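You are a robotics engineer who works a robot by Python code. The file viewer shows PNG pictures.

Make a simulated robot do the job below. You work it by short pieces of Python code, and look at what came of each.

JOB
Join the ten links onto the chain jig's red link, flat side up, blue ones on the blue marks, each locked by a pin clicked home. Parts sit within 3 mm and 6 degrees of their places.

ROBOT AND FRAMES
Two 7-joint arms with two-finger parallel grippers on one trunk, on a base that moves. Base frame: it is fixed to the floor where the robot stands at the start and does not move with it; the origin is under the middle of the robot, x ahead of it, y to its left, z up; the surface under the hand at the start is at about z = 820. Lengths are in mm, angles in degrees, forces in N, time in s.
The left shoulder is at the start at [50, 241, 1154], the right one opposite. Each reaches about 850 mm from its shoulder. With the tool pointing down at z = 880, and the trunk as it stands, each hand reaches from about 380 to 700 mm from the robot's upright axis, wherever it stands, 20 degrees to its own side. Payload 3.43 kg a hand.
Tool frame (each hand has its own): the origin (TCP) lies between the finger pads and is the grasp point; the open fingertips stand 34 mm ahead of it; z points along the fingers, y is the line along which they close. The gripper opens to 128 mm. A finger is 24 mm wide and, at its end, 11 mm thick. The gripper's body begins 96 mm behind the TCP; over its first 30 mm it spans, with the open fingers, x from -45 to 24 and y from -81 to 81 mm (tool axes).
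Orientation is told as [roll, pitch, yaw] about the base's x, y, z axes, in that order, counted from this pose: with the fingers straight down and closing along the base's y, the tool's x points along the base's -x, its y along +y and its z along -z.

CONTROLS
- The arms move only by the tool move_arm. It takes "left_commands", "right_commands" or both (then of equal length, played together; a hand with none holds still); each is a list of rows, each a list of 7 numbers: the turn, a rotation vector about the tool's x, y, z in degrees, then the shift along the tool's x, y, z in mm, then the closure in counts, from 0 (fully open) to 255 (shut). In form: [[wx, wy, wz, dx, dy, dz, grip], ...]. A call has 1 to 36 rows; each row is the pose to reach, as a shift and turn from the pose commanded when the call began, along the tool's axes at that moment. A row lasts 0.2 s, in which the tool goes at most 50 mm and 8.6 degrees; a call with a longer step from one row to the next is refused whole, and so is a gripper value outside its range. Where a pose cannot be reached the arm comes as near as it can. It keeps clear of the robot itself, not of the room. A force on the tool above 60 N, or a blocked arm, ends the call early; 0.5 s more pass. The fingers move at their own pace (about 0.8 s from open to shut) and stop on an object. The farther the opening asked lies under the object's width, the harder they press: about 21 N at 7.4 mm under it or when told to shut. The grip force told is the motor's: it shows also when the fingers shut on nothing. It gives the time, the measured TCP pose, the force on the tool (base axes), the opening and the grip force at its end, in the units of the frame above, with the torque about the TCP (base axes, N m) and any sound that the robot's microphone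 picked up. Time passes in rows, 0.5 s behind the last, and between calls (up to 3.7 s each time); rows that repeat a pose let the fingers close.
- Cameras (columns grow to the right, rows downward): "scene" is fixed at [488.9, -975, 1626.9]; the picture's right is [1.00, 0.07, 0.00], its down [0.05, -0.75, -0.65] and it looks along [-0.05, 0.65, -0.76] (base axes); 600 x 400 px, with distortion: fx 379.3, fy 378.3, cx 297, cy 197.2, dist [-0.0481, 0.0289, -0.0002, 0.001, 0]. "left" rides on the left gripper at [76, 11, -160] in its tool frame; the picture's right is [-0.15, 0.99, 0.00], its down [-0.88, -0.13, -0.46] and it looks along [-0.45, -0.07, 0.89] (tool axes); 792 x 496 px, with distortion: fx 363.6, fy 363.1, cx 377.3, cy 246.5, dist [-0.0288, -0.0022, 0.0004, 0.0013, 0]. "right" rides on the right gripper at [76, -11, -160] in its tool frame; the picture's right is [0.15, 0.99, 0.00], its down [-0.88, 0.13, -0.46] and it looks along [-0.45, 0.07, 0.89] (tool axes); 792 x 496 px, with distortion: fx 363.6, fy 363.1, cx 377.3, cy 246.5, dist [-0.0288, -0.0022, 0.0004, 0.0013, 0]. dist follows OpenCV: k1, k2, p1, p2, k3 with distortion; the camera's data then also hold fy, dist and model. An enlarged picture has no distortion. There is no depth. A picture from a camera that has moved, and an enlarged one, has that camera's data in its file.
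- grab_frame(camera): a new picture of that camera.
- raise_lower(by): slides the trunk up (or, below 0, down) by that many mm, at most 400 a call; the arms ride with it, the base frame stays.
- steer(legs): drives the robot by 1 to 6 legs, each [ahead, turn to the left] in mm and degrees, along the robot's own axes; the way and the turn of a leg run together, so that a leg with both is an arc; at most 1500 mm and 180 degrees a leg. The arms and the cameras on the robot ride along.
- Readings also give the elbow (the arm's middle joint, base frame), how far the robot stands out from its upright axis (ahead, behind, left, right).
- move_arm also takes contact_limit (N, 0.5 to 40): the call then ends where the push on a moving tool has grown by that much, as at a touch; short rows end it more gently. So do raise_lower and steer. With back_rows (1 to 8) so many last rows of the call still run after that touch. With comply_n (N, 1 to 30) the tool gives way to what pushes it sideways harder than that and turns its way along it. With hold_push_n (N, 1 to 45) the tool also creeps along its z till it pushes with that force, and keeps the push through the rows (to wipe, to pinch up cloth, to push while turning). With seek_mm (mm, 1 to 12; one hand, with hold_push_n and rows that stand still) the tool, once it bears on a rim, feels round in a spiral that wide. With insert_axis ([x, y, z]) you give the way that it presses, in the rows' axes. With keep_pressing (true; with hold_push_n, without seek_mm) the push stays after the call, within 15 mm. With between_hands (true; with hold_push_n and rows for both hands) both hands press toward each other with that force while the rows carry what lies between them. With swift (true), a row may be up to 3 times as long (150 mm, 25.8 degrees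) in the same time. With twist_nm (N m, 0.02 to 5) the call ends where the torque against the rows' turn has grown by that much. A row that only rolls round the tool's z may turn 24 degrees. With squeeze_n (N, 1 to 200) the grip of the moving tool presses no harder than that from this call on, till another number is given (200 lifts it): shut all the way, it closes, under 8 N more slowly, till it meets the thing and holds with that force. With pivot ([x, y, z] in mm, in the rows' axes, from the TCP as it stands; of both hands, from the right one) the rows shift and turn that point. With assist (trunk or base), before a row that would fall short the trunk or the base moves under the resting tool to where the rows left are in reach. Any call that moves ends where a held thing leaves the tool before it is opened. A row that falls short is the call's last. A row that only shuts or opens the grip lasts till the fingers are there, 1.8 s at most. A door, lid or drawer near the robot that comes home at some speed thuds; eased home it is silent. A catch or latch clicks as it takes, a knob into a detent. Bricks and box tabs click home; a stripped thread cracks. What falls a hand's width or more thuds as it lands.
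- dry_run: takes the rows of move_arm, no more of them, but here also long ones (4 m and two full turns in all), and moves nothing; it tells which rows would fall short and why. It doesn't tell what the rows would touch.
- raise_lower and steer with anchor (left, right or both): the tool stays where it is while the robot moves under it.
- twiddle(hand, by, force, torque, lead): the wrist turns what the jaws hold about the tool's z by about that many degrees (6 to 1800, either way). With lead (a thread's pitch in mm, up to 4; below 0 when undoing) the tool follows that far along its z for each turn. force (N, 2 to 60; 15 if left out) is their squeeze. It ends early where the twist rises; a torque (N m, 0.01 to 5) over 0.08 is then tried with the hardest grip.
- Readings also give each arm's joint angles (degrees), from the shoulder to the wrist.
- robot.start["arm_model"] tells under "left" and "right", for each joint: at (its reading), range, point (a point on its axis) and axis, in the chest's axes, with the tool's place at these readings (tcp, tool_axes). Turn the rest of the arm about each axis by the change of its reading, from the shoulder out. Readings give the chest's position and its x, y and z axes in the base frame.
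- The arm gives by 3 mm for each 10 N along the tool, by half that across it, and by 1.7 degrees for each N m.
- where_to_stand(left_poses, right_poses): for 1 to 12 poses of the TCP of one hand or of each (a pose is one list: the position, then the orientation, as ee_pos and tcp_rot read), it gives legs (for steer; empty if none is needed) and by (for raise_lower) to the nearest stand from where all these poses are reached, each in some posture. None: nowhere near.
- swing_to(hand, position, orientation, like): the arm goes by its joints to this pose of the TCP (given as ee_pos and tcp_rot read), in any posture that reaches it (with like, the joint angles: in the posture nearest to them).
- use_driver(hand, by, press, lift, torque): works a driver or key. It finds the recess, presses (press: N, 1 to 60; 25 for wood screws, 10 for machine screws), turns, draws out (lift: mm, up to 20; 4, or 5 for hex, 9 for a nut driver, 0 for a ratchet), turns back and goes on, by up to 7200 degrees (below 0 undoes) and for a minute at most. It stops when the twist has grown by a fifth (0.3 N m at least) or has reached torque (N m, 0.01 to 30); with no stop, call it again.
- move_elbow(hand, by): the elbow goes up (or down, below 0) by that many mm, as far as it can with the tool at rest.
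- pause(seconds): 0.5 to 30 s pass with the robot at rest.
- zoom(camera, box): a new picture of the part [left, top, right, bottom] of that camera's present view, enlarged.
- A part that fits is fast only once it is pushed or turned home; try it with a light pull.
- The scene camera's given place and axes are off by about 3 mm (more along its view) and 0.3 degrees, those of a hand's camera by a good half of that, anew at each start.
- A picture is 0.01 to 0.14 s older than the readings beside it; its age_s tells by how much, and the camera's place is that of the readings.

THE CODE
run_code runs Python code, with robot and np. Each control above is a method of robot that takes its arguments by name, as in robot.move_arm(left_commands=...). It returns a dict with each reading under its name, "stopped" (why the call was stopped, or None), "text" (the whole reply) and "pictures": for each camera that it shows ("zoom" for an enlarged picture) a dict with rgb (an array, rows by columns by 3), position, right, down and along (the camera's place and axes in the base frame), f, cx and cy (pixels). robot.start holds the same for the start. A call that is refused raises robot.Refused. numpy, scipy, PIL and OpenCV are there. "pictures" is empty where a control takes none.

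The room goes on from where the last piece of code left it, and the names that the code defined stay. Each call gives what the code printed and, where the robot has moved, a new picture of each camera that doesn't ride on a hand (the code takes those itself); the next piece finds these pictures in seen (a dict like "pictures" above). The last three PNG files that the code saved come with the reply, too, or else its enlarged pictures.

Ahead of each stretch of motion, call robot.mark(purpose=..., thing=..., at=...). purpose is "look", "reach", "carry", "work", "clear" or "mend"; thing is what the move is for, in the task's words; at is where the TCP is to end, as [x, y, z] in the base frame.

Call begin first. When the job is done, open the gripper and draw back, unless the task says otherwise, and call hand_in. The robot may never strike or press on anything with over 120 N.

Request:
begin()

```text
The code runs in /workdir/runs/start0.
clock: 0.0
left_ee_pos: [303.4, -32.2, 1113.9]
left_tcp_rot: [0.0, 0.0, 0.0]
left_wrist_force: [0.6, 0.3, 0.7]
left_moment: [0.01, 0.0, 0.01]
left_gripper_width: 128.0
left_grasp_force: 0.1
left_joint angles: [110.0, 6.0, -72.1, 100.5, -66.0, 104.8, -79.1]
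left_elbow: [342.0, 251.1, 1264.5]
right_ee_pos: [301.4, -320.9, 1163.1]
right_tcp_rot: [-0.1, -0.1, 0.0]
right_wrist_force: [0.0, 0.6, -0.4]
right_moment: [0.03, 0.03, -0.01]
right_gripper_width: 128.3
right_grasp_force: 0.1
right_joint angles: [-1.1, 121.7, 34.6, 115.5, -46.5, 101.3, -139.6]
right_elbow: [67.1, -500.9, 1324.9]
trunk travel left (down, up): [-325.0, 76.0]
robot x, y, heading: [-0.2, -0.3, 0.1]
stands out: [403.0, 280.0, 312.0, 573.0]
chest position: [0.8, 0.8, 1153.2]
chest axes: [[1.0, 0.0, 0.0], [0.0, 1.0, 0.0], [0.0, 0.0, 1.0]]
at 0 s; pictures: scene
```

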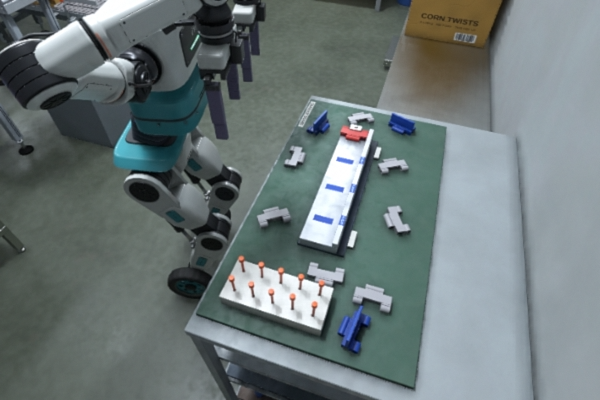

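```python
import numpy as np, cv2
from PIL import Image
print(robot.start.keys())
print(robot.start['text'] if 'text' in robot.start else '')
def save(p,name):
    Image.fromarray(p['rgb']).save(name)
z=robot.zoom(camera='scene',box=[190,90,460,400]); 
print(z['text']); p=z['pictures']['zoom']; print({k:v for k,v in p.items() if k!='rgb'}, p['rgb'].shape)
save(p,'z0.png')
for c in ['left','right']:
    r=robot.grab_frame(camera=c); p=r['pictures'][c]; save(p,c+'0.png'); print({k:v for k,v in p.items() if k!='rgb'})
```

```text
dict_keys(['stopped', 'text', 'clock', 'left_ee_pos', 'left_tcp_rot', 'left_wrist_force', 'left_moment', 'left_gripper_width', 'left_grasp_force', 'left_joint angles', 'left_elbow', 'right_ee_pos', 'right_tcp_rot', 'right_wrist_force', 'right_moment', 'right_gripper_width', 'right_grasp_force', 'right_joint angles', 'right_elbow', 'trunk travel left (down, up)', 'robot x, y, heading', 'stands out', 'chest position', 'chest axes', 'pictures', 'arm_model'])
clock: 0.0
left_ee_pos: [303.4, -32.2, 1113.9]
left_tcp_rot: [0.0, 0.0, 0.0]
left_wrist_force: [0.6, 0.3, 0.7]
left_moment: [0.01, 0.0, 0.01]
left_gripper_width: 128.0
left_grasp_force: 0.1
left_joint angles: [110.0, 6.0, -72.1, 100.5, -66.0, 104.8, -79.1]
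left_elbow: [342.0, 251.1, 1264.5]
right_ee_pos: [301.4, -320.9, 1163.1]
right_tcp_rot: [-0.1, -0.1, 0.0]
right_wrist_force: [0.0, 0.6, -0.4]
right_moment: [0.03, 0.03, -0.01]
right_gripper_width: 128.3
right_grasp_force: 0.1
right_joint angles: [-1.1, 121.7, 34.6, 115.5, -46.5, 101.3, -139.6]
right_elbow: [67.1, -500.9, 1324.9]
trunk travel left (down, up): [-325.0, 76.0]
robot x, y, heading: [-0.2, -0.3, 0.1]
stands out: [403.0, 280.0, 312.0, 573.0]
chest position: [0.8, 0.8, 1153.2]
chest axes: [[1.0, 0.0, 0.0], [0.0, 1.0, 0.0], [0.0, 0.0, 1.0]]
1.26 times; it has an f, cx and cy of its own
{'position': array([ 488.9, -975. , 1626.9]), 'right': array([0.9974, 0.0719, 0.    ]), 'down': array([ 0.0544, -0.7544, -0.6542]), 'along': array([-0.0471,  0.6525, -0.7563]), 'f': 476.1, 'cx': 264.3, 'cy': 136.2, 'age_s': 0.069} (396, 600, 3)
{'position': array([ 227.4,  -20.5, 1272.4]), 'right': array([ 1.460e-01,  9.892e-01, -5.000e-04]), 'down': array([ 0.8804, -0.1297,  0.4562]), 'along': array([ 0.4512, -0.0671, -0.8899]), 'f': 363.6, 'cx': 377.3, 'cy': 246.5, 'fy': 363.1, 'dist': array([-0.0288, -0.0022,  0.0004,  0.0013,  0.    ]), 'model': 'radial', 'age_s': 0.027}
{'position': array([ 226.4, -332.3, 1323. ]), 'right': array([-0.1468,  0.9892,  0.0011]), 'down': array([0.8804, 0.1302, 0.4561]), 'along': array([ 0.4509,  0.068 , -0.89  ]), 'f': 363.6, 'cx': 377.3, 'cy': 246.5, 'fy': 363.1, 'dist': array([-0.0288, -0.0022,  0.0004,  0.0013,  0.    ]), 'model': 'radial', 'age_s': 0.037}
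at 0 s; pictures: z0.png, left0.png, right0.png
```

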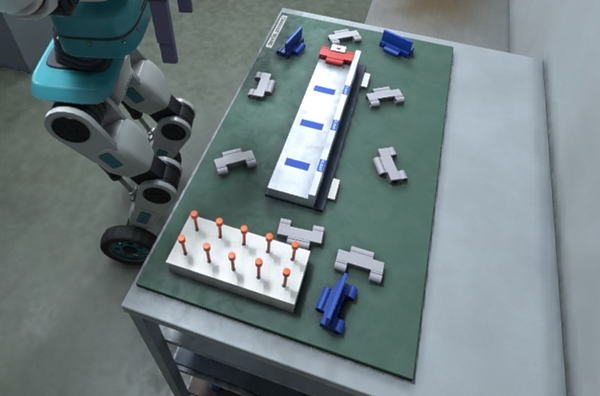

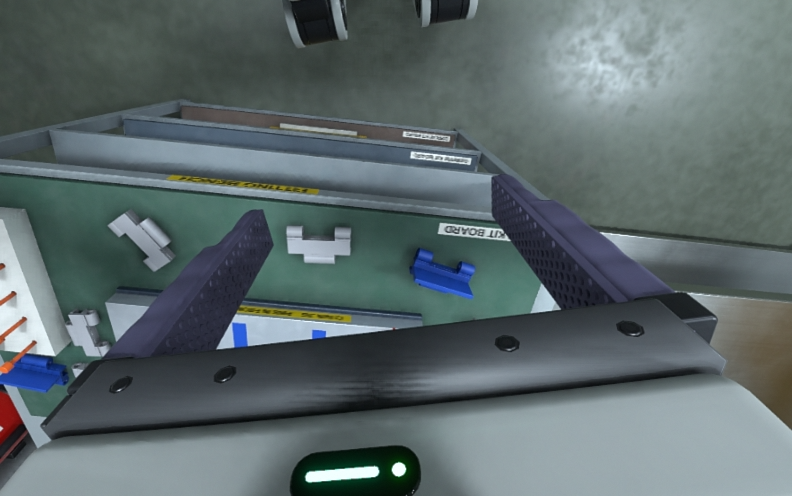

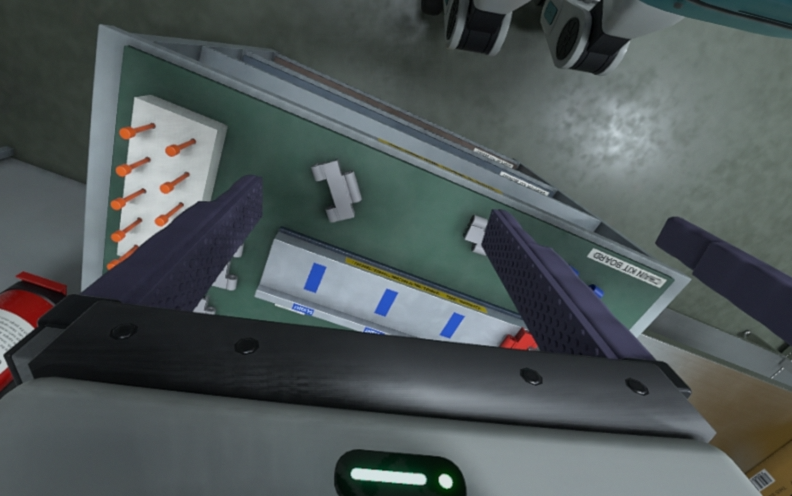

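```python
Z={}
def zoom(cam,box,name):
    z=robot.zoom(camera=cam,box=box); p=z['pictures']['zoom']; save(p,name+'.png'); Z[name]=p; print(name,z['text'],p['rgb'].shape); return p
zoom('scene',[300,100,420,180],'s1')
zoom('scene',[280,170,420,265],'s2')
zoom('scene',[280,255,420,360],'s3')
```

```text
s1 4.89 times; it has an f, cx and cy of its own (396, 600, 3)
s2 4.13 times; it has an f, cx and cy of its own (396, 600, 3)
s3 3.69 times; it has an f, cx and cy of its own (396, 600, 3)
at 0 s; pictures: s1.png, s2.png, s3.png
```

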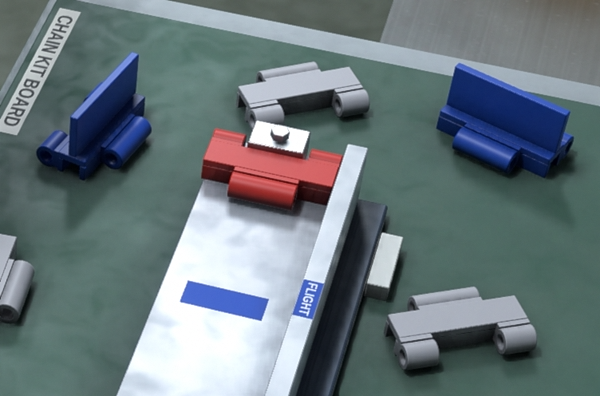

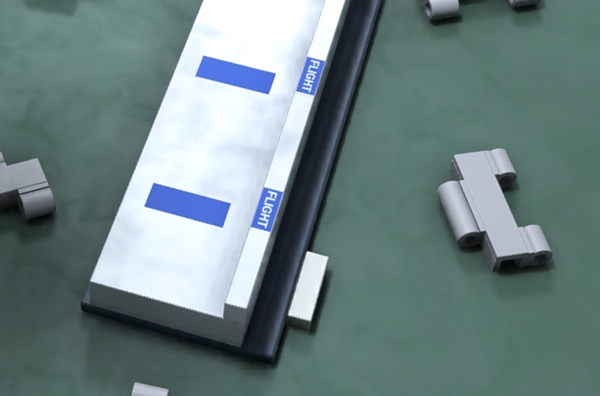

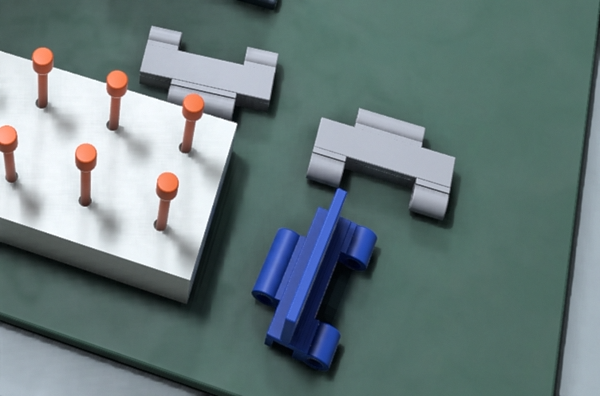

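```python
zoom('right',[330,230,510,340],'r1')
zoom('left',[260,200,500,340],'l1')
zoom('right',[100,85,280,280],'r2')
```

```text
r1 4.38 times; it has an f, cx and cy of its own (498, 792, 3)
l1 3.28 times; it has an f, cx and cy of its own (498, 792, 3)
r2 2.48 times; it has an f, cx and cy of its own (498, 792, 3)
at 0 s; pictures: r1.png, l1.png, r2.png
```

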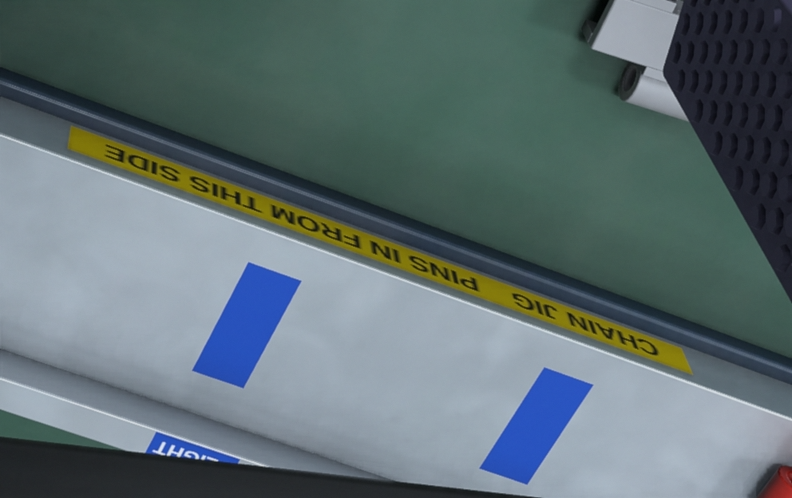

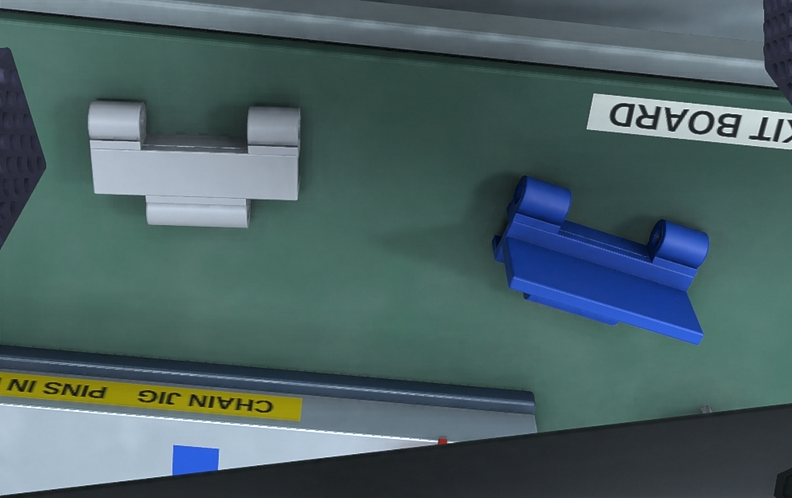

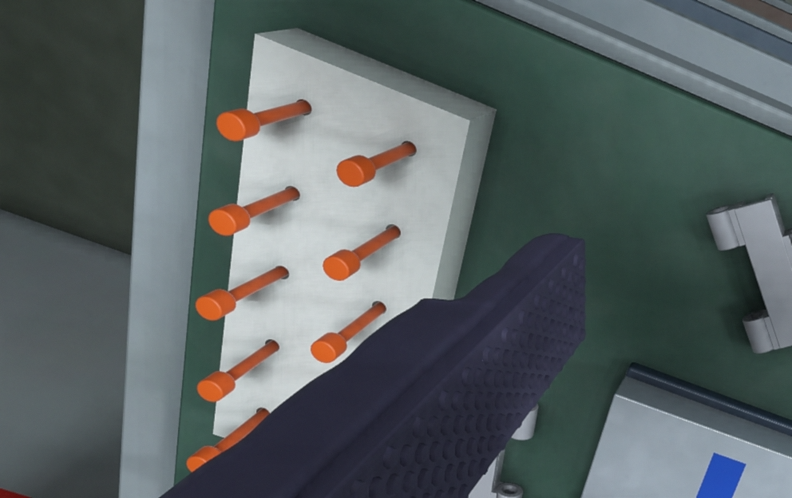

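```python
from scipy.spatial.transform import Rotation as Rot
from scipy.optimize import least_squares
def ray(p,u,v):
    if 'dist' in p and p.get('dist') is not None:
        K=np.array([[p['f'],0,p['cx']],[0,p.get('fy',p['f']),p['cy']],[0,0,1]])
        x,y=cv2.undistortPoints(np.array([[[u,v]]],float),K,np.array(p['dist'],float))[0,0]
    else:
        x=(u-p['cx'])/p['f']; y=(v-p['cy'])/p['f']
    d=x*np.array(p['right'])+y*np.array(p['down'])+np.array(p['along'])
    return np.array(p['position'],float), d/np.linalg.norm(d)
def onz(p,u,v,z):
    o,d=ray(p,u,v); return o+d*(z-o[2])/d[2]
def proj(p,P):
    P=np.atleast_2d(P)-np.array(p['position'])
    x=P@np.array(p['right']); y=P@np.array(p['down']); w=P@np.array(p['along'])
    x=x/w;y=y/w
    if 'dist' in p and p.get('dist') is not None:
        k1,k2,p1,p2,k3=p['dist']; r2=x*x+y*y; s=1+k1*r2+k2*r2*r2+k3*r2**3
        x,y=x*s+2*p1*x*y+p2*(r2+2*x*x), y*s+p1*(r2+2*y*y)+2*p2*x*y
    return np.stack([p['cx']+p['f']*x,p['cy']+p.get('fy',p['f'])*y],1)
def tri(obs):
    A=np.zeros((3,3));b=np.zeros(3);R=[]
    for p,u,v in obs:
        o,d=ray(p,u,v); M=np.eye(3)-np.outer(d,d); A+=M;b+=M@o;R.append((o,M))
    X=np.linalg.solve(A,b)
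    return X.round(1),[round(float(np.linalg.norm(M@(X-o))),2) for o,M in R]
zoom('scene',[330,112,390,152],'s4')
zoom('scene',[210,245,340,340],'s5')
zoom('scene',[245,135,335,235],'s6')
print({k:v for k,v in Z['s4'].items() if k!='rgb'})
```

```text
s4 9.78 times; it has an f, cx and cy of its own (396, 600, 3)
s5 4.10 times; it has an f, cx and cy of its own (396, 600, 3)
s6 3.94 times; it has an f, cx and cy of its own (396, 600, 3)
{'position': array([ 488.9, -975. , 1626.9]), 'right': array([0.9974, 0.0719, 0.    ]), 'down': array([ 0.0544, -0.7544, -0.6542]), 'along': array([-0.0471,  0.6525, -0.7563]), 'f': 3709.9, 'cx': -318.2, 'cy': 839.5, 'age_s': 0.069}
at 0 s; pictures: s4.png, s5.png, s6.png
```

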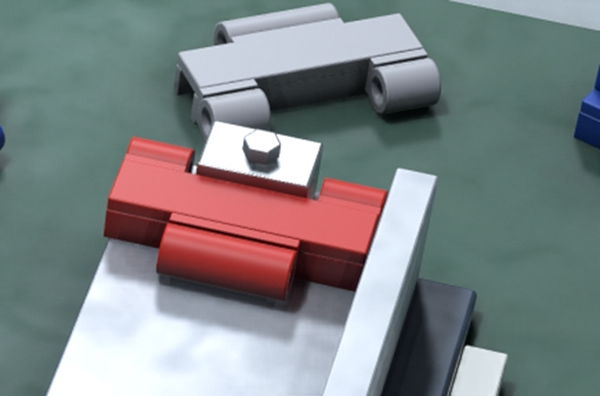

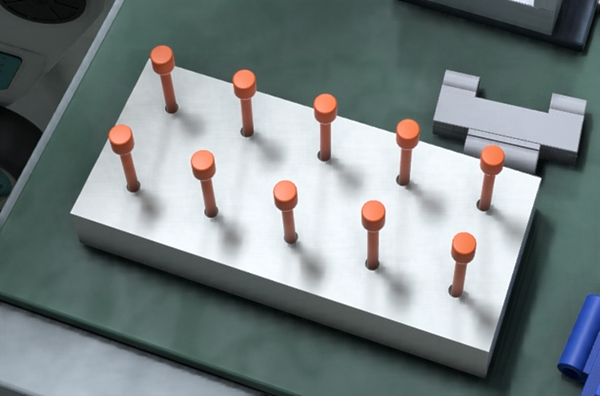

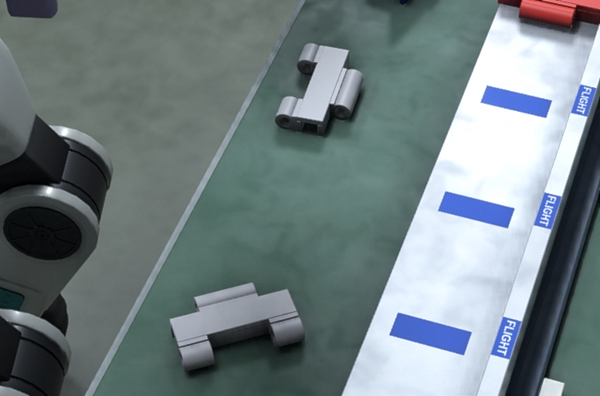

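```python
r1,s2,s5,r2,s6,l1=[Z[k] for k in ['r1','s2','s5','r2','s6','l1']]
for a,b in [((249,262),(144,206)),((301,281),(153,183)),((244,388),(231,203)),((192,370),(223,227)),((546,367),(195,76)),((593,385),(203,56)),((528,484),(276,73)),((480,467),(270,95))]:
    print('mark',tri([(r1,*a),(s2,*b)]))
for a,b in [((231,125),(121,133)),((222,221),(203,159)),((209,305),(285,189)),((210,387),(373,209)),((350,172),(162,54)),((336,266),(244,78)),((324,348),(325,102))]:
    print('head',tri([(r2,*a),(s5,*b)]))
for a,b in [((304,107),(133,187)),((292,194),(211,212)),((282,273),(291,238)),((272,346),(373,265)),((409,149),(171,108)),((393,232),(247,132)),((378,308),(324,156))]:
    print('hole',tri([(r2,*a),(s5,*b)]))
print('rack',tri([(r2,255,33),(s5,71,212)]),tri([(r2,469,121),(s5,151,59)]),tri([(r2,297,29),(s5,80,243)]))
for a,b in [((91,151),(291,117)),((94,193),(323,121)),((298,200),(349,50)),((299,157),(321,45))]:
    print('link',tri([(l1,*a),(s6,*b)]))
zoom('left',[275,215,365,272],'l2')
zoom('left',[400,238,490,305],'l3')
zoom('right',[295,155,385,228],'r3')
```

```text
mark (array([ 515.7, -299.9,  811.7]), [48.9, 48.9])
mark (array([ 520. , -280.4,  813.6]), [48.98, 48.98])
mark (array([ 571.7, -293.3,  813.9]), [48.56, 48.56])
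mark (array([ 567.5, -313.5,  812.2]), [48.39, 48.39])
mark (array([ 540.7, -186.3,  823.3]), [47.51, 47.51])
mark (array([ 544.9, -168.3,  825.8]), [47.27, 47.27])
mark (array([ 596.4, -179.8,  824.1]), [46.64, 46.64])
mark (array([ 593.2, -198.5,  820.7]), [46.86, 46.86])
head (array([ 328.4, -595.3,  922. ]), [4.37, 4.37])
head (array([ 372. , -606.5,  922. ]), [4.48, 4.48])
head (array([ 414.6, -619.5,  921.8]), [4.28, 4.28])
head (array([ 458.6, -626.8,  921.8]), [4.28, 4.28])
head (array([ 341.3, -547.4,  921.7]), [4.54, 4.54])
head (array([ 386.1, -558.4,  921.8]), [4.49, 4.49])
head (array([ 429.3, -569.1,  921.5]), [4.32, 4.32])
hole (array([ 328.5, -596.1,  865.6]), [5.36, 5.36])
hole (array([ 372.3, -607.3,  866.4]), [5.57, 5.57])
hole (array([ 415.9, -618.5,  866.2]), [5.58, 5.58])
hole (array([ 459.6, -629.9,  866.2]), [5.54, 5.54])
hole (array([ 341. , -547.3,  866. ]), [5.58, 5.58])
hole (array([ 384.9, -558.8,  866.2]), [5.59, 5.59])
hole (array([ 428.2, -570.2,  866.8]), [5.58, 5.58])
rack (array([ 298.2, -613.5,  866.3]), [4.7, 4.7]) (array([ 323.9, -517.1,  865.6]), [4.86, 4.86]) (array([ 298.4, -614.2,  831.1]), [5.38, 5.38])
link (array([ 410.2, -170.4,  845.1]), [7.54, 7.54])
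link (array([ 432. , -173.6,  844.2]), [4.82, 4.82])
link (array([446.6, -92.5, 844.5]), [5.27, 5.27])
link (array([425.5, -88.8, 845.7]), [6.56, 6.56])
l2 8.71 times; it has an f, cx and cy of its own (498, 792, 3)
l3 7.40 times; it has an f, cx and cy of its own (498, 792, 3)
r3 6.78 times; it has an f, cx and cy of its own (498, 792, 3)
at 0 s; pictures: l2.png, l3.png, r3.png
```

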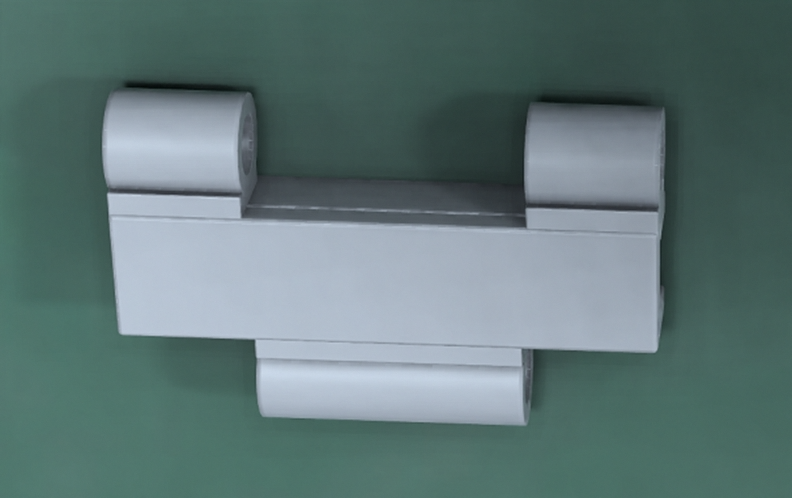

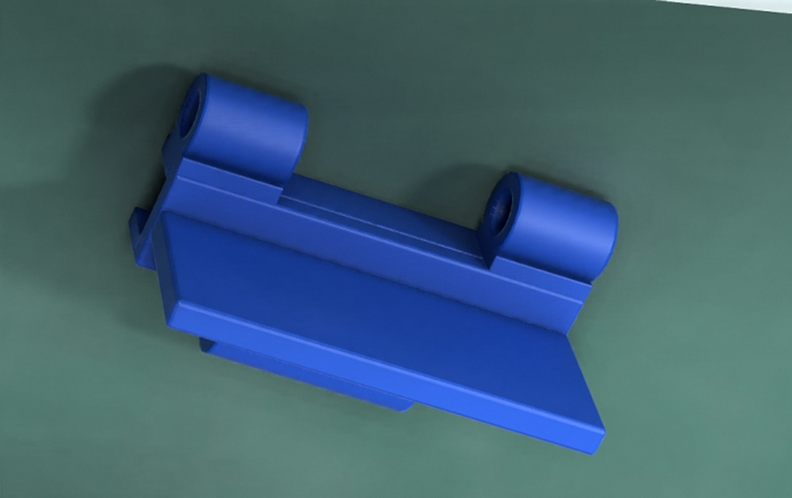

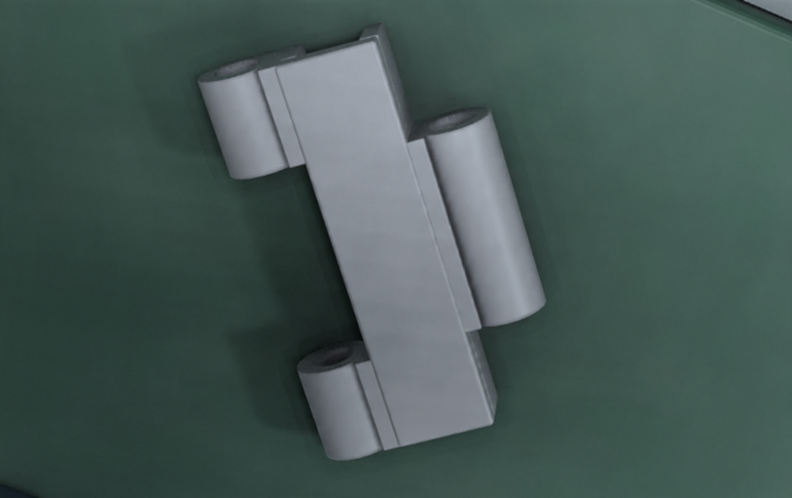

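```python
import time
s1=Z['s1']
for a,b in [((249,262),(195,76)),((301,281),(203,56)),((244,388),(276,73)),((192,370),(270,95))]:
    print('mark2',tri([(r1,*a),(s2,*b)]))
for a,b in [((546,367),(180,301)),((593,385),(188,281)),((528,484),(269,298)),((480,467),(262,321))]:
    print('mark1',tri([(r1,*a),(s1,*b)]))
print(robot.start['arm_model'])
zoom('scene',[170,0,290,150],'s7')
zoom('right',[640,200,792,330],'r4')
zoom('left',[190,195,300,300],'l4')
```

```text
mark2 (array([ 518.5, -276.8,  867.7]), [5.74, 5.74])
mark2 (array([ 523.4, -258.2,  867.7]), [5.92, 5.92])
mark2 (array([ 571.3, -270.2,  867.9]), [5.72, 5.72])
mark2 (array([ 567.3, -289.3,  866.8]), [5.47, 5.47])
mark1 (array([ 546.8, -166.8,  868.3]), [5.48, 5.48])
mark1 (array([ 551.6, -148.9,  868.5]), [5.82, 5.82])
mark1 (array([ 599.2, -160.7,  868.7]), [5.46, 5.46])
mark1 (array([ 594.8, -179.4,  867.6]), [5.48, 5.48])
{'left': {'at': [109.96, 5.96, -72.1, 100.5, -66.04, 104.79, -79.13], 'range': [[-66.0, 170.0], [-23.0, 147.0], [-147.0, 147.0], [2.0, 144.0], [-164.0, 164.0], [-115.0, 115.0], [-172.0, 172.0]], 'point': [[50.0, 176.7, 0.0], [50.0, 241.1, 0.0], [136.9, 250.8, 31.6], [339.6, 254.4, 111.7], [340.4, 161.9, 144.1], [303.2, -31.8, 196.2], [303.2, -31.9, 141.2]], 'axis': [[0.0, -1.0, 0.0], [-0.3414, 0.0, 0.9399], [-0.9348, -0.1039, -0.3395], [0.3548, -0.3057, -0.8835], [0.1822, 0.9495, -0.2553], [0.9821, -0.1884, 0.0001], [0.0, 0.0001, 1.0]], 'slides': [False, False, False, False, False, False, False], 'tcp': [303.3, -31.9, -39.8], 'tool_axes': [[-1.0, -0.0002, 0.0], [-0.0002, 1.0, -0.0001], [0.0, -0.0001, -1.0]]}, 'right': {'at': [-1.07, 121.69, 34.58, 115.51, -46.47, 101.28, -139.62], 'range': [[-66.0, 170.0], [-23.0, 147.0], [-147.0, 147.0], [2.0, 144.0], [-164.0, 164.0], [-115.0, 115.0],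 [-172.0, 172.0]], 'point': [[50.0, -176.8, 0.0], [50.0, -241.2, 0.0], [50.9, -320.3, 48.8], [69.7, -499.0, 172.2], [148.7, -450.8, 204.4], [301.1, -321.1, 244.4], [301.1, -321.1, 189.4]], 'axis': [[0.0, -1.0, 0.0], [-0.9998, 0.0, 0.0188], [0.0098, -0.8509, 0.5252], [-0.5543, 0.4325, 0.7111], [0.7469, 0.6355, 0.1957], [-0.648, 0.7616, 0.0002], [-0.0001, 0.0002, -1.0]], 'slides': [False, False, False, False, False, False, False], 'tcp': [301.1, -321.1, 8.4], 'tool_axes': [[-1.0, -0.0001, 0.0001], [-0.0001, 1.0, 0.0002], [-0.0001, 0.0002, -1.0]]}}
s7 2.58 times; it has an f, cx and cy of its own (396, 600, 3)
r4 3.66 times; it has an f, cx and cy of its own (498, 792, 3)
l4 4.69 times; it has an f, cx and cy of its own (498, 792, 3)
at 0 s; pictures: s7.png, r4.png, l4.png
```

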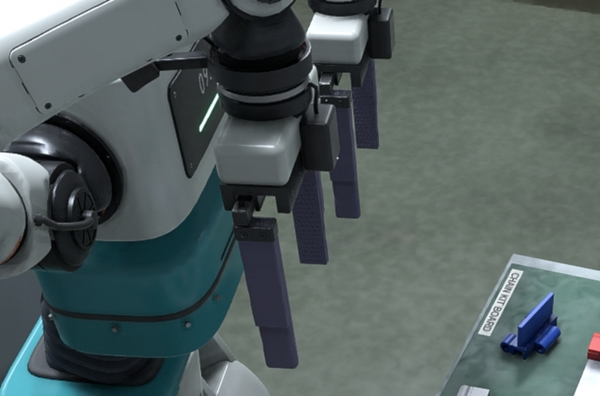

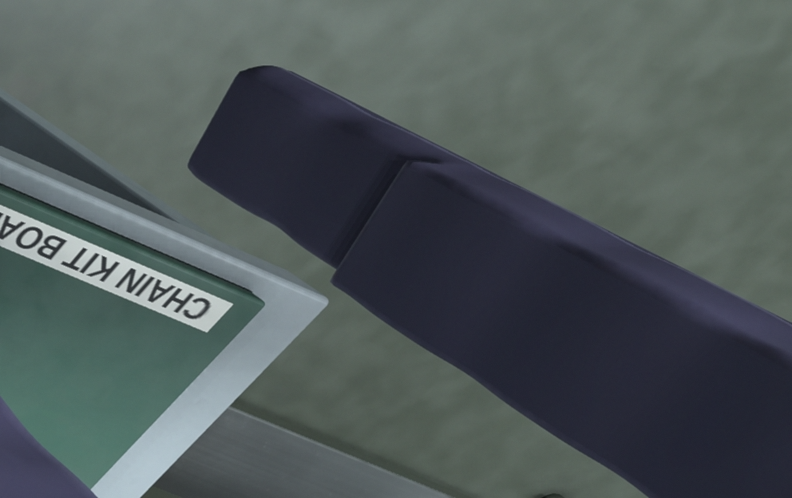

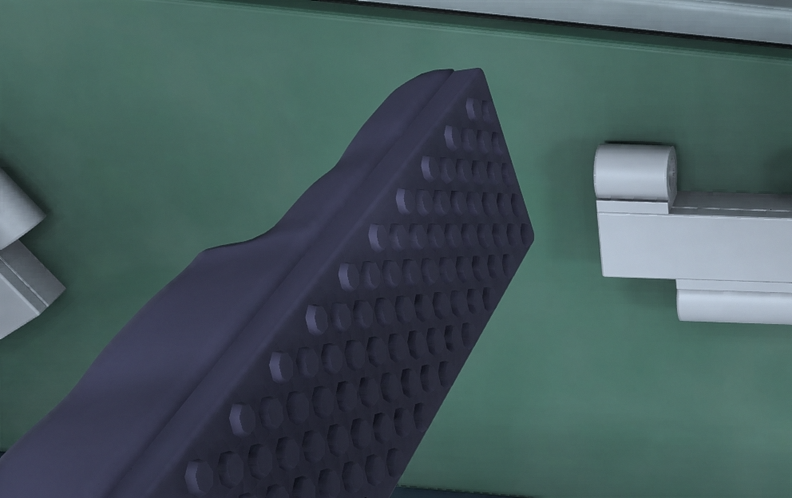

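```python
R0=np.diag([-1.,1,-1])
def Rof(rpy):
    return Rot.from_euler('xyz',rpy,degrees=True).as_matrix()@R0
def rpyof(R):
    return Rot.from_matrix(R@R0.T).as_euler('xyz',degrees=True)
st=robot.start
PL=np.array([304.1,-31.1,1113.4]); 
pl=np.array(st['left_ee_pos']); pr=np.array(st['right_ee_pos'])
zoom('scene',[205,110,241,146],'s8')
zoom('scene',[220,68,260,104],'s9')
for nm,P,Rr in [('L',pl,Rof(st['left_tcp_rot'])),('R',pr,Rof(st['right_tcp_rot']))]:
    for y in [-75,-64,64]:
        pts=np.array([[12,y,34],[-12,y,34]])@Rr.T+P
        print(nm,y,proj(Z['s8'],pts).round(1).tolist(),proj(Z['s9'],pts).round(1).tolist())
print(proj(Z['l4'],np.array([[12,-64,34],[-12,-64,34]])@R0.T+pl))
zoom('scene',[335,105,385,135],'s10')
```

```text
s8 10.88 times; it has an f, cx and cy of its own (396, 600, 3)
s9 10.77 times; it has an f, cx and cy of its own (396, 600, 3)
L -75 [[547.3, -326.9], [646.6, -322.9]] [[362.2, 134.9], [460.5, 138.9]]
L -64 [[554.6, -352.0], [653.2, -348.1]] [[369.4, 110.1], [467.1, 113.9]]
L 64 [[632.6, -619.7], [723.6, -616.4]] [[446.7, -155.2], [536.9, -151.9]]
R -75 [[258.8, 296.1], [387.0, 302.0]] [[76.4, 752.2], [203.4, 758.0]]
R -64 [[271.0, 257.9], [398.0, 263.7]] [[88.4, 714.3], [214.3, 720.1]]
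R 64 [[397.5, -139.2], [512.2, -134.5]] [[213.7, 320.9], [327.4, 325.5]]
[[477.87542606  64.61637851]
 [532.76656945 240.35732262]]
s10 11.93 times; it has an f, cx and cy of its own (396, 600, 3)
at 0 s; pictures: s8.png, s9.png, s10.png
```

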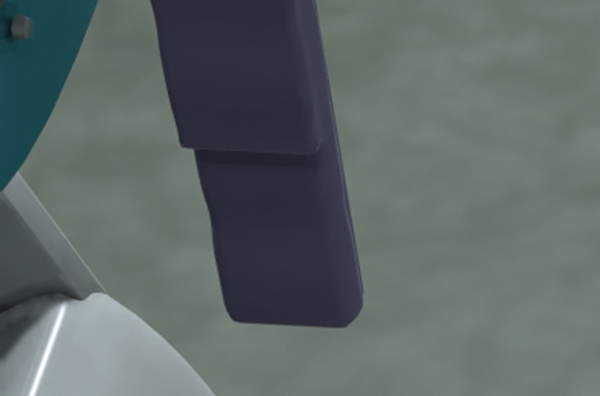

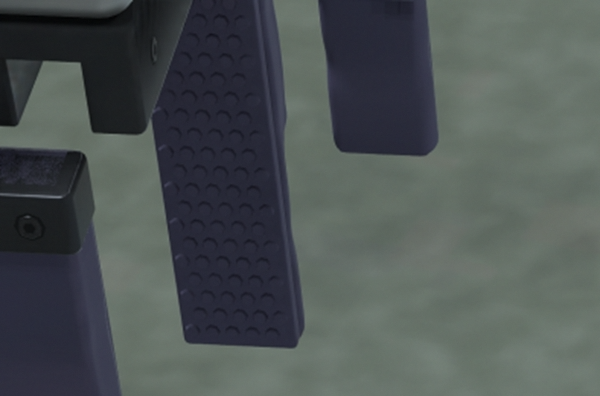

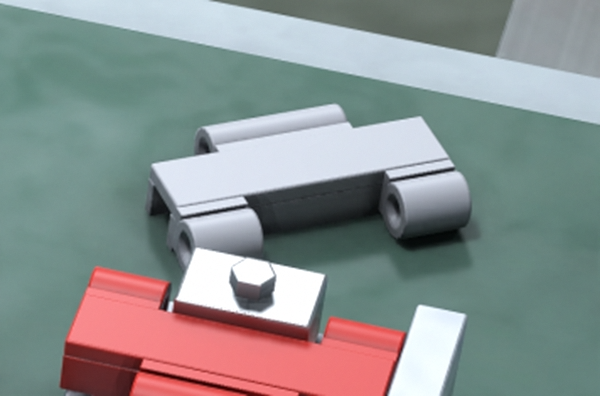

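```python
def mosaic(names,out,cols=2):
    ims=[Z[n]['rgb'] if isinstance(n,str) else n for n in names]
    h=max(i.shape[0] for i in ims); w=max(i.shape[1] for i in ims)
    rows=(len(ims)+cols-1)//cols
    M=np.zeros((rows*h,cols*w,3),np.uint8)
    for k,i in enumerate(ims):
        M[(k//cols)*h:(k//cols)*h+i.shape[0],(k%cols)*w:(k%cols)*w+i.shape[1]]=i
    Image.fromarray(M).save(out)
zoom('left',[440,150,550,250],'l5')
zoom('right',[200,150,310,250],'r5')
zoom('right',[440,180,550,280],'r6')
print(proj(Z['l5'],np.array([[12,64,34],[-12,64,34]])@R0.T+pl))
Rr=Rof(st['right_tcp_rot'])
print(proj(Z['r5'],np.array([[12,-64,34],[-12,-64,34]])@Rr.T+pr))
print(proj(Z['r6'],np.array([[12,64,34],[-12,64,34]])@Rr.T+pr))
for n in ['l5','r5']: print({k:v for k,v in Z[n].items() if k!='rgb'})
```

```text
l5 4.94 times; it has an f, cx and cy of its own (498, 792, 3)
r5 4.92 times; it has an f, cx and cy of its own (498, 792, 3)
r6 4.95 times; it has an f, cx and cy of its own (498, 792, 3)
[[370.20551515 131.66211875]
 [371.3792427  332.65420224]]
[[444.97969678 120.68240244]
 [443.61337024 321.07937939]]
[[378.4082516  129.4759965 ]
 [321.03243755 314.74179437]]
{'position': array([ 227.4,  -20.5, 1272.4]), 'right': array([ 1.460e-01,  9.892e-01, -5.000e-04]), 'down': array([ 0.8804, -0.1297,  0.4562]), 'along': array([ 0.4512, -0.0671, -0.8899]), 'f': 1794.9, 'cx': -188.1, 'cy': 480.8, 'age_s': 0.027}
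{'position': array([ 226.4, -332.3, 1323. ]), 'right': array([-0.1468,  0.9892,  0.0011]), 'down': array([0.8804, 0.1302, 0.4561]), 'along': array([ 0.4509,  0.068 , -0.89  ]), 'f': 1788.5, 'cx': 1002.9, 'cy': 480.8, 'age_s': 0.037}
at 0 s; pictures: l5.png, r5.png, r6.png
```

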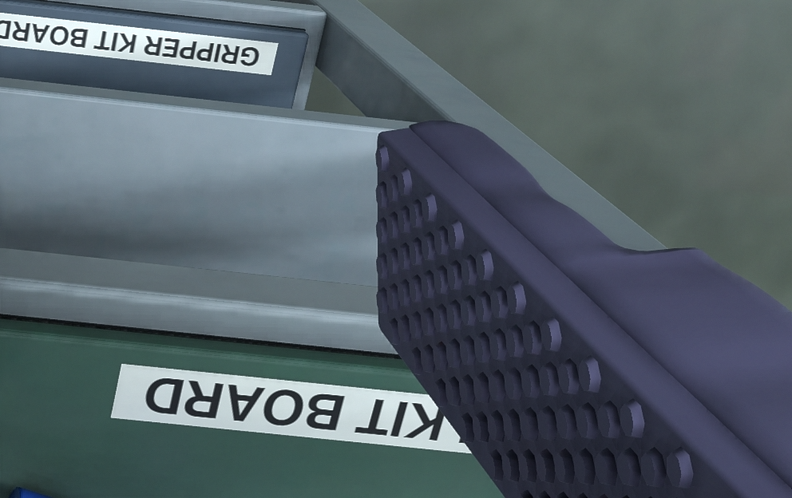

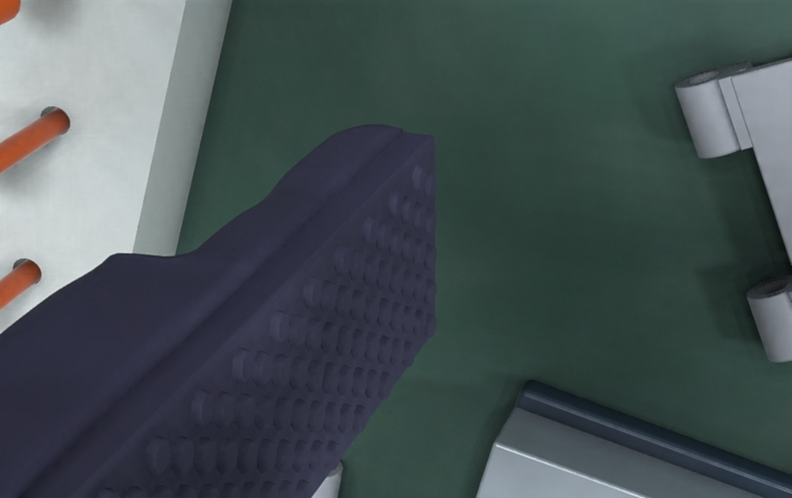

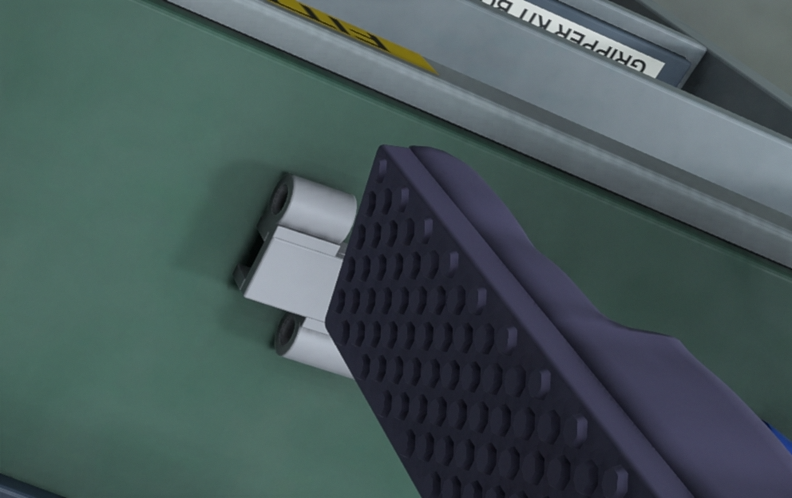

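```python
print(st['left_ee_pos'],st['left_tcp_rot'],st['left_joint angles'])
def camR(p):
    M=np.array([p['right'],p['down'],p['along']],float).T
    U,_,Vt=np.linalg.svd(M); return U@Vt
NOM={'scene':(np.array(Z['s1']['position'],float),camR(Z['s1'])),
     'left':(np.array([76.,11,-160]),R0.T@camR(Z['l1']))}
Mm=np.diag([1.,-1,1])
NOM['right']=(np.array([76.,-11,-160]),Mm@NOM['left'][1]@np.diag([-1.,1,1]))
print(NOM['left'][1].T.round(4),NOM['right'][1].T.round(4),(Rr.T@camR(Z['r1'])).T.round(4))
CAL={c:np.zeros(6) for c in NOM}
POSES={'L0':(pl.astype(float),Rof(st['left_tcp_rot'])),'R0':(pr.astype(float),Rof(st['right_tcp_rot']))}
for n,p in Z.items():
    p['cam']={'s':'scene','l':'left','r':'right'}[n[0]]; p['pose']={'s':None,'l':'L0','r':'R0'}[n[0]]
def campose(p,cal=None,dpose=None):
    cal=CAL if cal is None else cal
    c=p['cam']; t,R=NOM[c]; t=t+cal[c][:3]; R=R@Rot.from_rotvec(np.radians(cal[c][3:])).as_matrix()
    if c=='scene': return t,R
    P,Rt=POSES[p['pose']]
    if dpose is not None and p['pose'] in dpose:
        d=dpose[p['pose']]; P=P+d[:3]; Rt=Rot.from_rotvec(np.radians(d[3:])).as_matrix()@Rt
    return P+Rt@t,Rt@R
def cp(p,cal=None,dpose=None):
    if isinstance(p,str): p=Z[p]
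    t,R=campose(p,cal,dpose); q=dict(p); q['position']=t;q['right']=R[:,0];q['down']=R[:,1];q['along']=R[:,2]; return q
OBS={}
def ob(name,*a):
    OBS.setdefault(name,[]).extend(a)
for k,(a,b) in enumerate([((249,262),(195,76)),((301,281),(203,56)),((244,388),(276,73)),((192,370),(270,95))]): ob('m2_%d'%k,('r1',*a),('s2',*b))
for k,(a,b) in enumerate([((546,367),(180,301)),((593,385),(188,281)),((528,484),(269,298)),((480,467),(262,321))]): ob('m1_%d'%k,('r1',*a),('s1',*b))
for k,(a,b) in enumerate([((304,107),(133,187)),((292,194),(211,212)),((282,273),(291,238)),((272,346),(373,265)),((409,149),(171,108)),((393,232),(247,132)),((378,308),(324,156))]): ob('hole%d'%k,('r2',*a),('s5',*b))
ob('rk0',('r2',255,33),('s5',71,212)); ob('rk1',('r2',469,121),('s5',151,59))
ob('m1_0',('l1',174,445)); ob('m1_1',('l1',219,449))
zoom('scene',[278,140,314,172],'s11'); zoom('scene',[250,198,298,232],'s12'); zoom('scene',[295,105,339,140],'s13')
for n in ['s11','s12','s13']: Z[n]['cam']='scene'; Z[n]['pose']=None
```

```text
[303.4, -32.2, 1113.9] [0.0, 0.0, 0.0] [110.0, 6.0, -72.1, 100.5, -66.0, 104.8, -79.1]
[[-1.460e-01  9.893e-01  5.000e-04]
 [-8.804e-01 -1.297e-01 -4.562e-01]
 [-4.512e-01 -6.710e-02  8.899e-01]] [[ 1.460e-01  9.893e-01 -5.000e-04]
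 [-8.804e-01  1.297e-01 -4.562e-01]
 [-4.512e-01  6.710e-02  8.899e-01]] [[ 0.1468  0.9892 -0.0031]
 [-0.8812  0.1294 -0.4547]
 [-0.4494  0.0695  0.8906]]
s11 12.31 times; it has an f, cx and cy of its own (396, 600, 3)
s12 11.58 times; it has an f, cx and cy of its own (396, 600, 3)
s13 11.22 times; it has an f, cx and cy of its own (396, 600, 3)
at 0 s; pictures: s11.png, s12.png, s13.png
```

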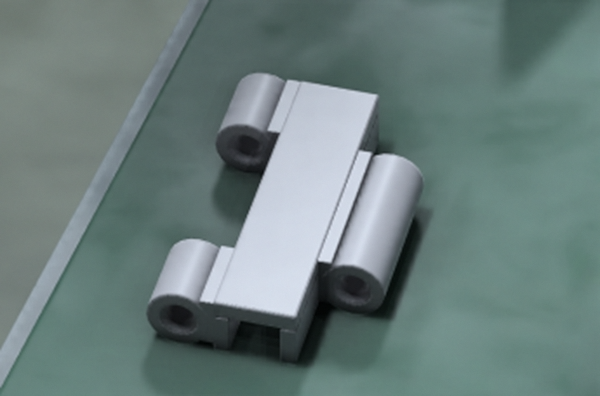

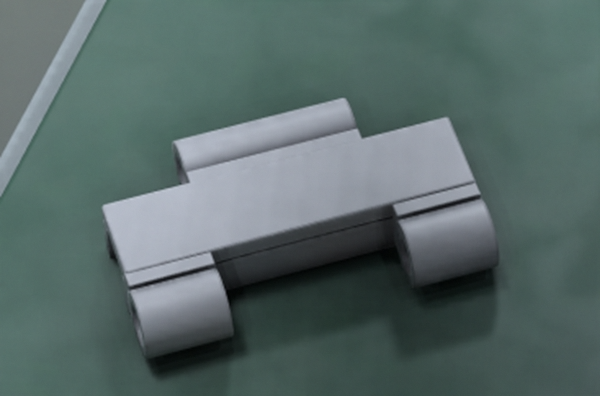

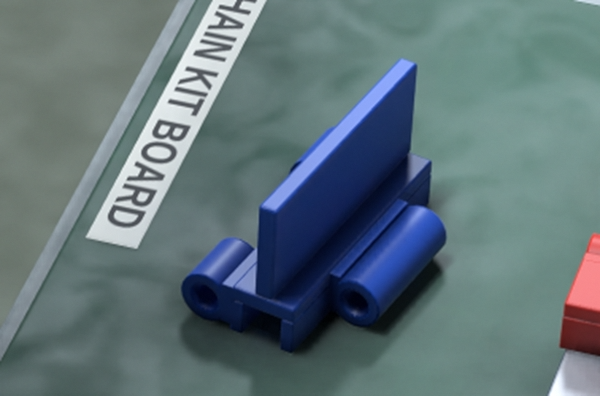

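```python
for k,(a,b) in enumerate([((110,216),(215,304)),((119,334),(296,317)),((657,352),(378,95)),((657,235),(301,81))]): ob('A%d'%k,('l2',*a),('s11',*b))
ob('A0',('r6',273,236)); ob('A1',('r6',244,295))
for k,(a,b) in enumerate([((276,67),(124,272)),((377,39),(102,206)),((492,424),(447,116)),((399,445),(475,181))]): ob('B%d'%k,('r3',*a),('s12',*b))
for k,(a,b) in enumerate([((180,300),(259,207)),((167,326),(276,211)),((593,455),(417,64)),((604,431),(403,59))]): ob('F%d'%k,('l3',*a),('s13',*b))
ob('lab0',('l5',121,363),('s13',86,238)); ob('lab1',('l5',111,417),('s13',138,249)); ob('lab0',('r4',233,303)); ob('lab1',('r4',209,332))
FING=[('l4','L0',1,-1,483,68),('l4','L0',-1,-1,534,239),('l5','L0',1,1,378,132),('l5','L0',-1,1,379,328),
      ('r5','R0',1,-1,434,136),('r5','R0',-1,-1,434,333),('r6','R0',1,1,380,145),('r6','R0',-1,1,325,324),
      ('s9','R0',1,1,184,343),('s9','R0',-1,1,298,348)]
LEVEL=[['m1_%d'%k for k in range(4)]+['m2_%d'%k for k in range(4)],['A%d'%k for k in range(4)]+['B%d'%k for k in range(4)],['hole%d'%k for k in range(7)]]
PTS={}
def BA(verbose=True):
    global CAL,FP,DP
    names=[n for n in OBS if len(OBS[n])>=2]
    poses=sorted({Z[o[0]]['pose'] for n in names for o in OBS[n]}-{None})
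    X0=np.array([tri([(cp(o[0]),o[1],o[2]) for o in OBS[n]])[0] for n in names])
    cams=['scene','left','right']
    x0=np.concatenate([np.concatenate([CAL[c] for c in cams]),[11.7,64,34],np.zeros(6*len(poses)),X0.ravel()])
    def un(x):
        cal={c:x[6*i:6*i+6] for i,c in enumerate(cams)}; fp=x[18:21]
        dp={p:x[21+6*i:27+6*i] for i,p in enumerate(poses)}
        return cal,fp,dp,x[21+6*len(poses):].reshape(-1,3)
    def res(x,det=False):
        cal,fp,dp,X=un(x); r=[];cache={};D=[]
        def C(n):
            if n not in cache: cache[n]=cp(n,cal,dp)
            return cache[n]
        for n,P in zip(names,X):
            for o in OBS[n]:
                e=proj(C(o[0]),P)[0]-o[1:3]; r+=list(e/1.3); D.append((n,o[0],e.round(1)))
        for im,po,sx,sy,u,v in FING:
            P,Rt=POSES[po]; d=dp.get(po,np.zeros(6)); Q=P+d[:3]+Rot.from_rotvec(np.radians(d[3:])).as_matrix()@Rt@(fp*[sx,sy,1])
            e=proj(C(im),Q)[0]-(u,v); r+=list(e/1.5); D.append(('fing',im,e.round(1)))
        for g in LEVEL:
            zz=np.array([X[names.index(n),2] for n in g if n in names]); r+=list((zz-zz.mean())/0.15)
        r+=list(cal['scene']/[3,3,3,.3,.3,.3])+list(cal['left']/[1.5,1.5,1.5,.17,.17,.17])+list(cal['right']/[1.5,1.5,1.5,.17,.17,.17])
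        r+=list((fp-[11.7,64,34])/[.4,.5,.4])
        for p in poses: r+=list(dp[p]/[.3,.3,.3,.06,.06,.06])
        return D if det else np.array(r)
    s=least_squares(res,x0,loss='soft_l1',f_scale=2,x_scale='jac')
    CAL,FP,DP,X=un(s.x); PTS.update(dict(zip(names,X)))
    cov=np.linalg.inv(s.jac.T@s.jac); sd=np.sqrt(np.diag(cov))
    if verbose:
        print('cost',s.cost,len(s.fun))
        for i,c in enumerate(cams): print(c,CAL[c].round(2),sd[6*i:6*i+6].round(2))
        print('fp',FP.round(2),{k:v.round(2).tolist() for k,v in DP.items()})
        print([d for d in res(s.x,True) if np.abs(d[2]).max()>2.2])
BA()
for n,P in PTS.items(): print(n,P.round(1))
```

```text
cost 1206.2232518384637 212
scene [ 6.31 -1.65  0.9   0.34  0.08 -0.05] [1.91 1.96 2.19 0.11 0.12 0.1 ]
left [ 1.23  0.88 -1.17 -0.05 -0.18  0.16] [0.53 0.62 0.81 0.13 0.15 0.07]
right [ 0.66  0.94 -0.36  0.12 -0.21  0.02] [0.5  0.49 0.77 0.11 0.12 0.07]
fp [11.85 65.12 34.12] {'L0': [-0.07, -0.16, 0.32, -0.01, -0.01, -0.06], 'R0': [0.03, 0.18, -0.33, -0.05, 0.01, 0.03]}
[('A0', 'r6', array([3.3, 1.5])), ('A1', 'r6', array([2.5, 1.8])), ('lab0', 'r4', array([-271.3, -114.8])), ('lab1', 'r4', array([-272. , -112.3])), ('fing', 'l4', array([2.5, 0. ])), ('fing', 'r6', array([-0.5,  2.4]))]
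m2_0 [ 522.3 -275.3  868. ]
m2_1 [ 527.3 -256.5  868. ]
m2_2 [ 575.4 -268.7  868. ]
m2_3 [ 570.6 -288.2  868. ]
m1_0 [ 550.9 -164.7  868. ]
m1_1 [ 556.  -146.2  868. ]
m1_2 [ 603.7 -158.3  868. ]
m1_3 [ 598.7 -177.6  868. ]
hole0 [ 330.8 -594.8  868.6]
hole1 [ 374.7 -606.4  868.6]
hole2 [ 418.4 -617.8  868.6]
hole3 [ 462.1 -629.5  868.6]
hole4 [ 343.5 -546.1  868.6]
hole5 [ 387.3 -557.9  868.6]
hole6 [ 430.9 -569.6  868.6]
rk0 [ 300.3 -612.2  869.3]
rk1 [ 326.2 -515.9  868.4]
A0 [ 415.  -169.9  849.1]
A1 [ 434.7 -173.6  849.2]
A2 [449.8 -92.7 849.3]
A3 [430.2 -88.9 849.4]
B0 [ 355.3 -387.1  849.3]
B1 [ 347.4 -368.4  849.2]
B2 [ 423.2 -337.1  849.3]
B3 [ 431.  -355.7  849.3]
F0 [478.8 -10.  881.4]
F1 [483.4 -12.8 882.1]
F2 [521.7  59.1 882. ]
F3 [517.3  61.4 881.6]
lab0 [427.1  31.5 835.6]
lab1 [442.8  27.7 835.4]
at 0 s; pictures: none, as the robot has not moved
```

```python
for n in ['lab0','lab1']: OBS[n]=[o for o in OBS[n] if o[0]!='r4']
BA()
for n in ['A0','A1','A2','A3','B0','B1','B2','B3','F0','F1','F2','F3','m1_0','m2_0','lab0']: print(n,PTS[n].round(1))
A=np.array([PTS['A%d'%k] for k in range(4)]); cA=A.mean(0); eL=(A[2]+A[3]-A[0]-A[1]); eL[2]=0; eL/=np.linalg.norm(eL); eW=np.array([eL[1],-eL[0],0])
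def loc(P): d=P-cA; return np.array([d@eL,d@eW,d[2]]).round(2)
print([loc(a) for a in A])
def onplane(p,u,v,P0,n):
    o,d=ray(p,u,v); return o+d*((P0-o)@n)/(d@n)
hl=-loc(A[0])[0]
for nm,uv in [('hole',(177,315)),('legL0',(214,347)),('legL1',(229,350)),('legR0',(280,360)),('legR1',(296,362)),('kn left',(147,313)),('kn bot',(177,340)),('under',(280,328)),('holeL',(165,314)),('holeR',(189,316))]:
    print(nm,loc(onplane(cp('s11'),*uv,A[0],eL)))
for nm,uv in [('in1',(242,218)),('in2',(527,228)),('c1',(255,340)),('c2',(520,348)),('neck',(107,194)),('neck2',(256,358))]:
    print(nm,loc(onz(cp('l2'),*uv,cA[2])))
Image.fromarray(cv2.resize(Z['s11']['rgb'][220:390,130:430],None,fx=4,fy=4,interpolation=cv2.INTER_CUBIC)).save('t.png')
```

```text
cost 16.06710210743283 208
scene [ 2.84  2.83  2.68  0.11  0.27 -0.15] [1.75 1.93 2.19 0.1  0.11 0.1 ]
left [ 0.69  0.21 -0.32  0.01 -0.02  0.11] [0.51 0.55 0.77 0.12 0.13 0.07]
right [ 0.1  -0.28  0.37  0.13  0.09  0.15] [0.49 0.44 0.74 0.11 0.11 0.07]
fp [11.78 64.83 34.04] {'L0': [-0.04, -0.05, 0.1, -0.0, -0.0, -0.01], 'R0': [0.02, 0.02, -0.12, 0.01, 0.02, -0.02]}
[]
A0 [ 415.4 -168.6  848. ]
A1 [ 435.1 -172.3  848.1]
A2 [450.2 -91.6 848.1]
A3 [430.5 -88.  848.1]
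B0 [ 355.4 -385.4  848.1]
B1 [ 347.5 -366.8  848. ]
B2 [ 423.3 -335.4  848.1]
B3 [ 431.1 -354.   848.1]
F0 [479.2  -9.  879.8]
F1 [483.8 -11.7 880.5]
F2 [522.2  60.4 880.1]
F3 [517.8  62.7 879.7]
m1_0 [ 551.3 -163.   867.3]
m2_0 [ 522.5 -273.7  867.2]
lab0 [427.7  32.5 832.8]
[array([-41.03, -10.  ,  -0.09]), array([-4.103e+01,  1.000e+01,  1.000e-02]), array([4.104e+01, 9.990e+00, 4.000e-02]), array([ 4.103e+01, -9.990e+00,  4.000e-02])]
hole [-41.03 -19.49  -6.73]
legL0 [-41.03 -10.34 -15.21]
legL1 [-41.03  -6.57 -15.27]
legR0 [-41.03   6.2  -15.4 ]
legR1 [-41.03  10.2  -15.05]
kn left [-41.03 -27.04  -7.96]
kn bot [-41.03 -19.64 -15.2 ]
under [-41.03   6.2   -4.61]
holeL [-41.03 -22.51  -7.16]
holeR [-41.03 -16.48  -6.31]
in1 [-21.03 -10.5    0.  ]
in2 [ 21.62 -10.39   0.  ]
c1 [-20.25  10.24   0.  ]
c2 [20.21 10.16  0.  ]
neck [-40.94 -13.77   0.  ]
neck2 [-20.27  13.38   0.  ]
at 0 s; pictures: t.png
```

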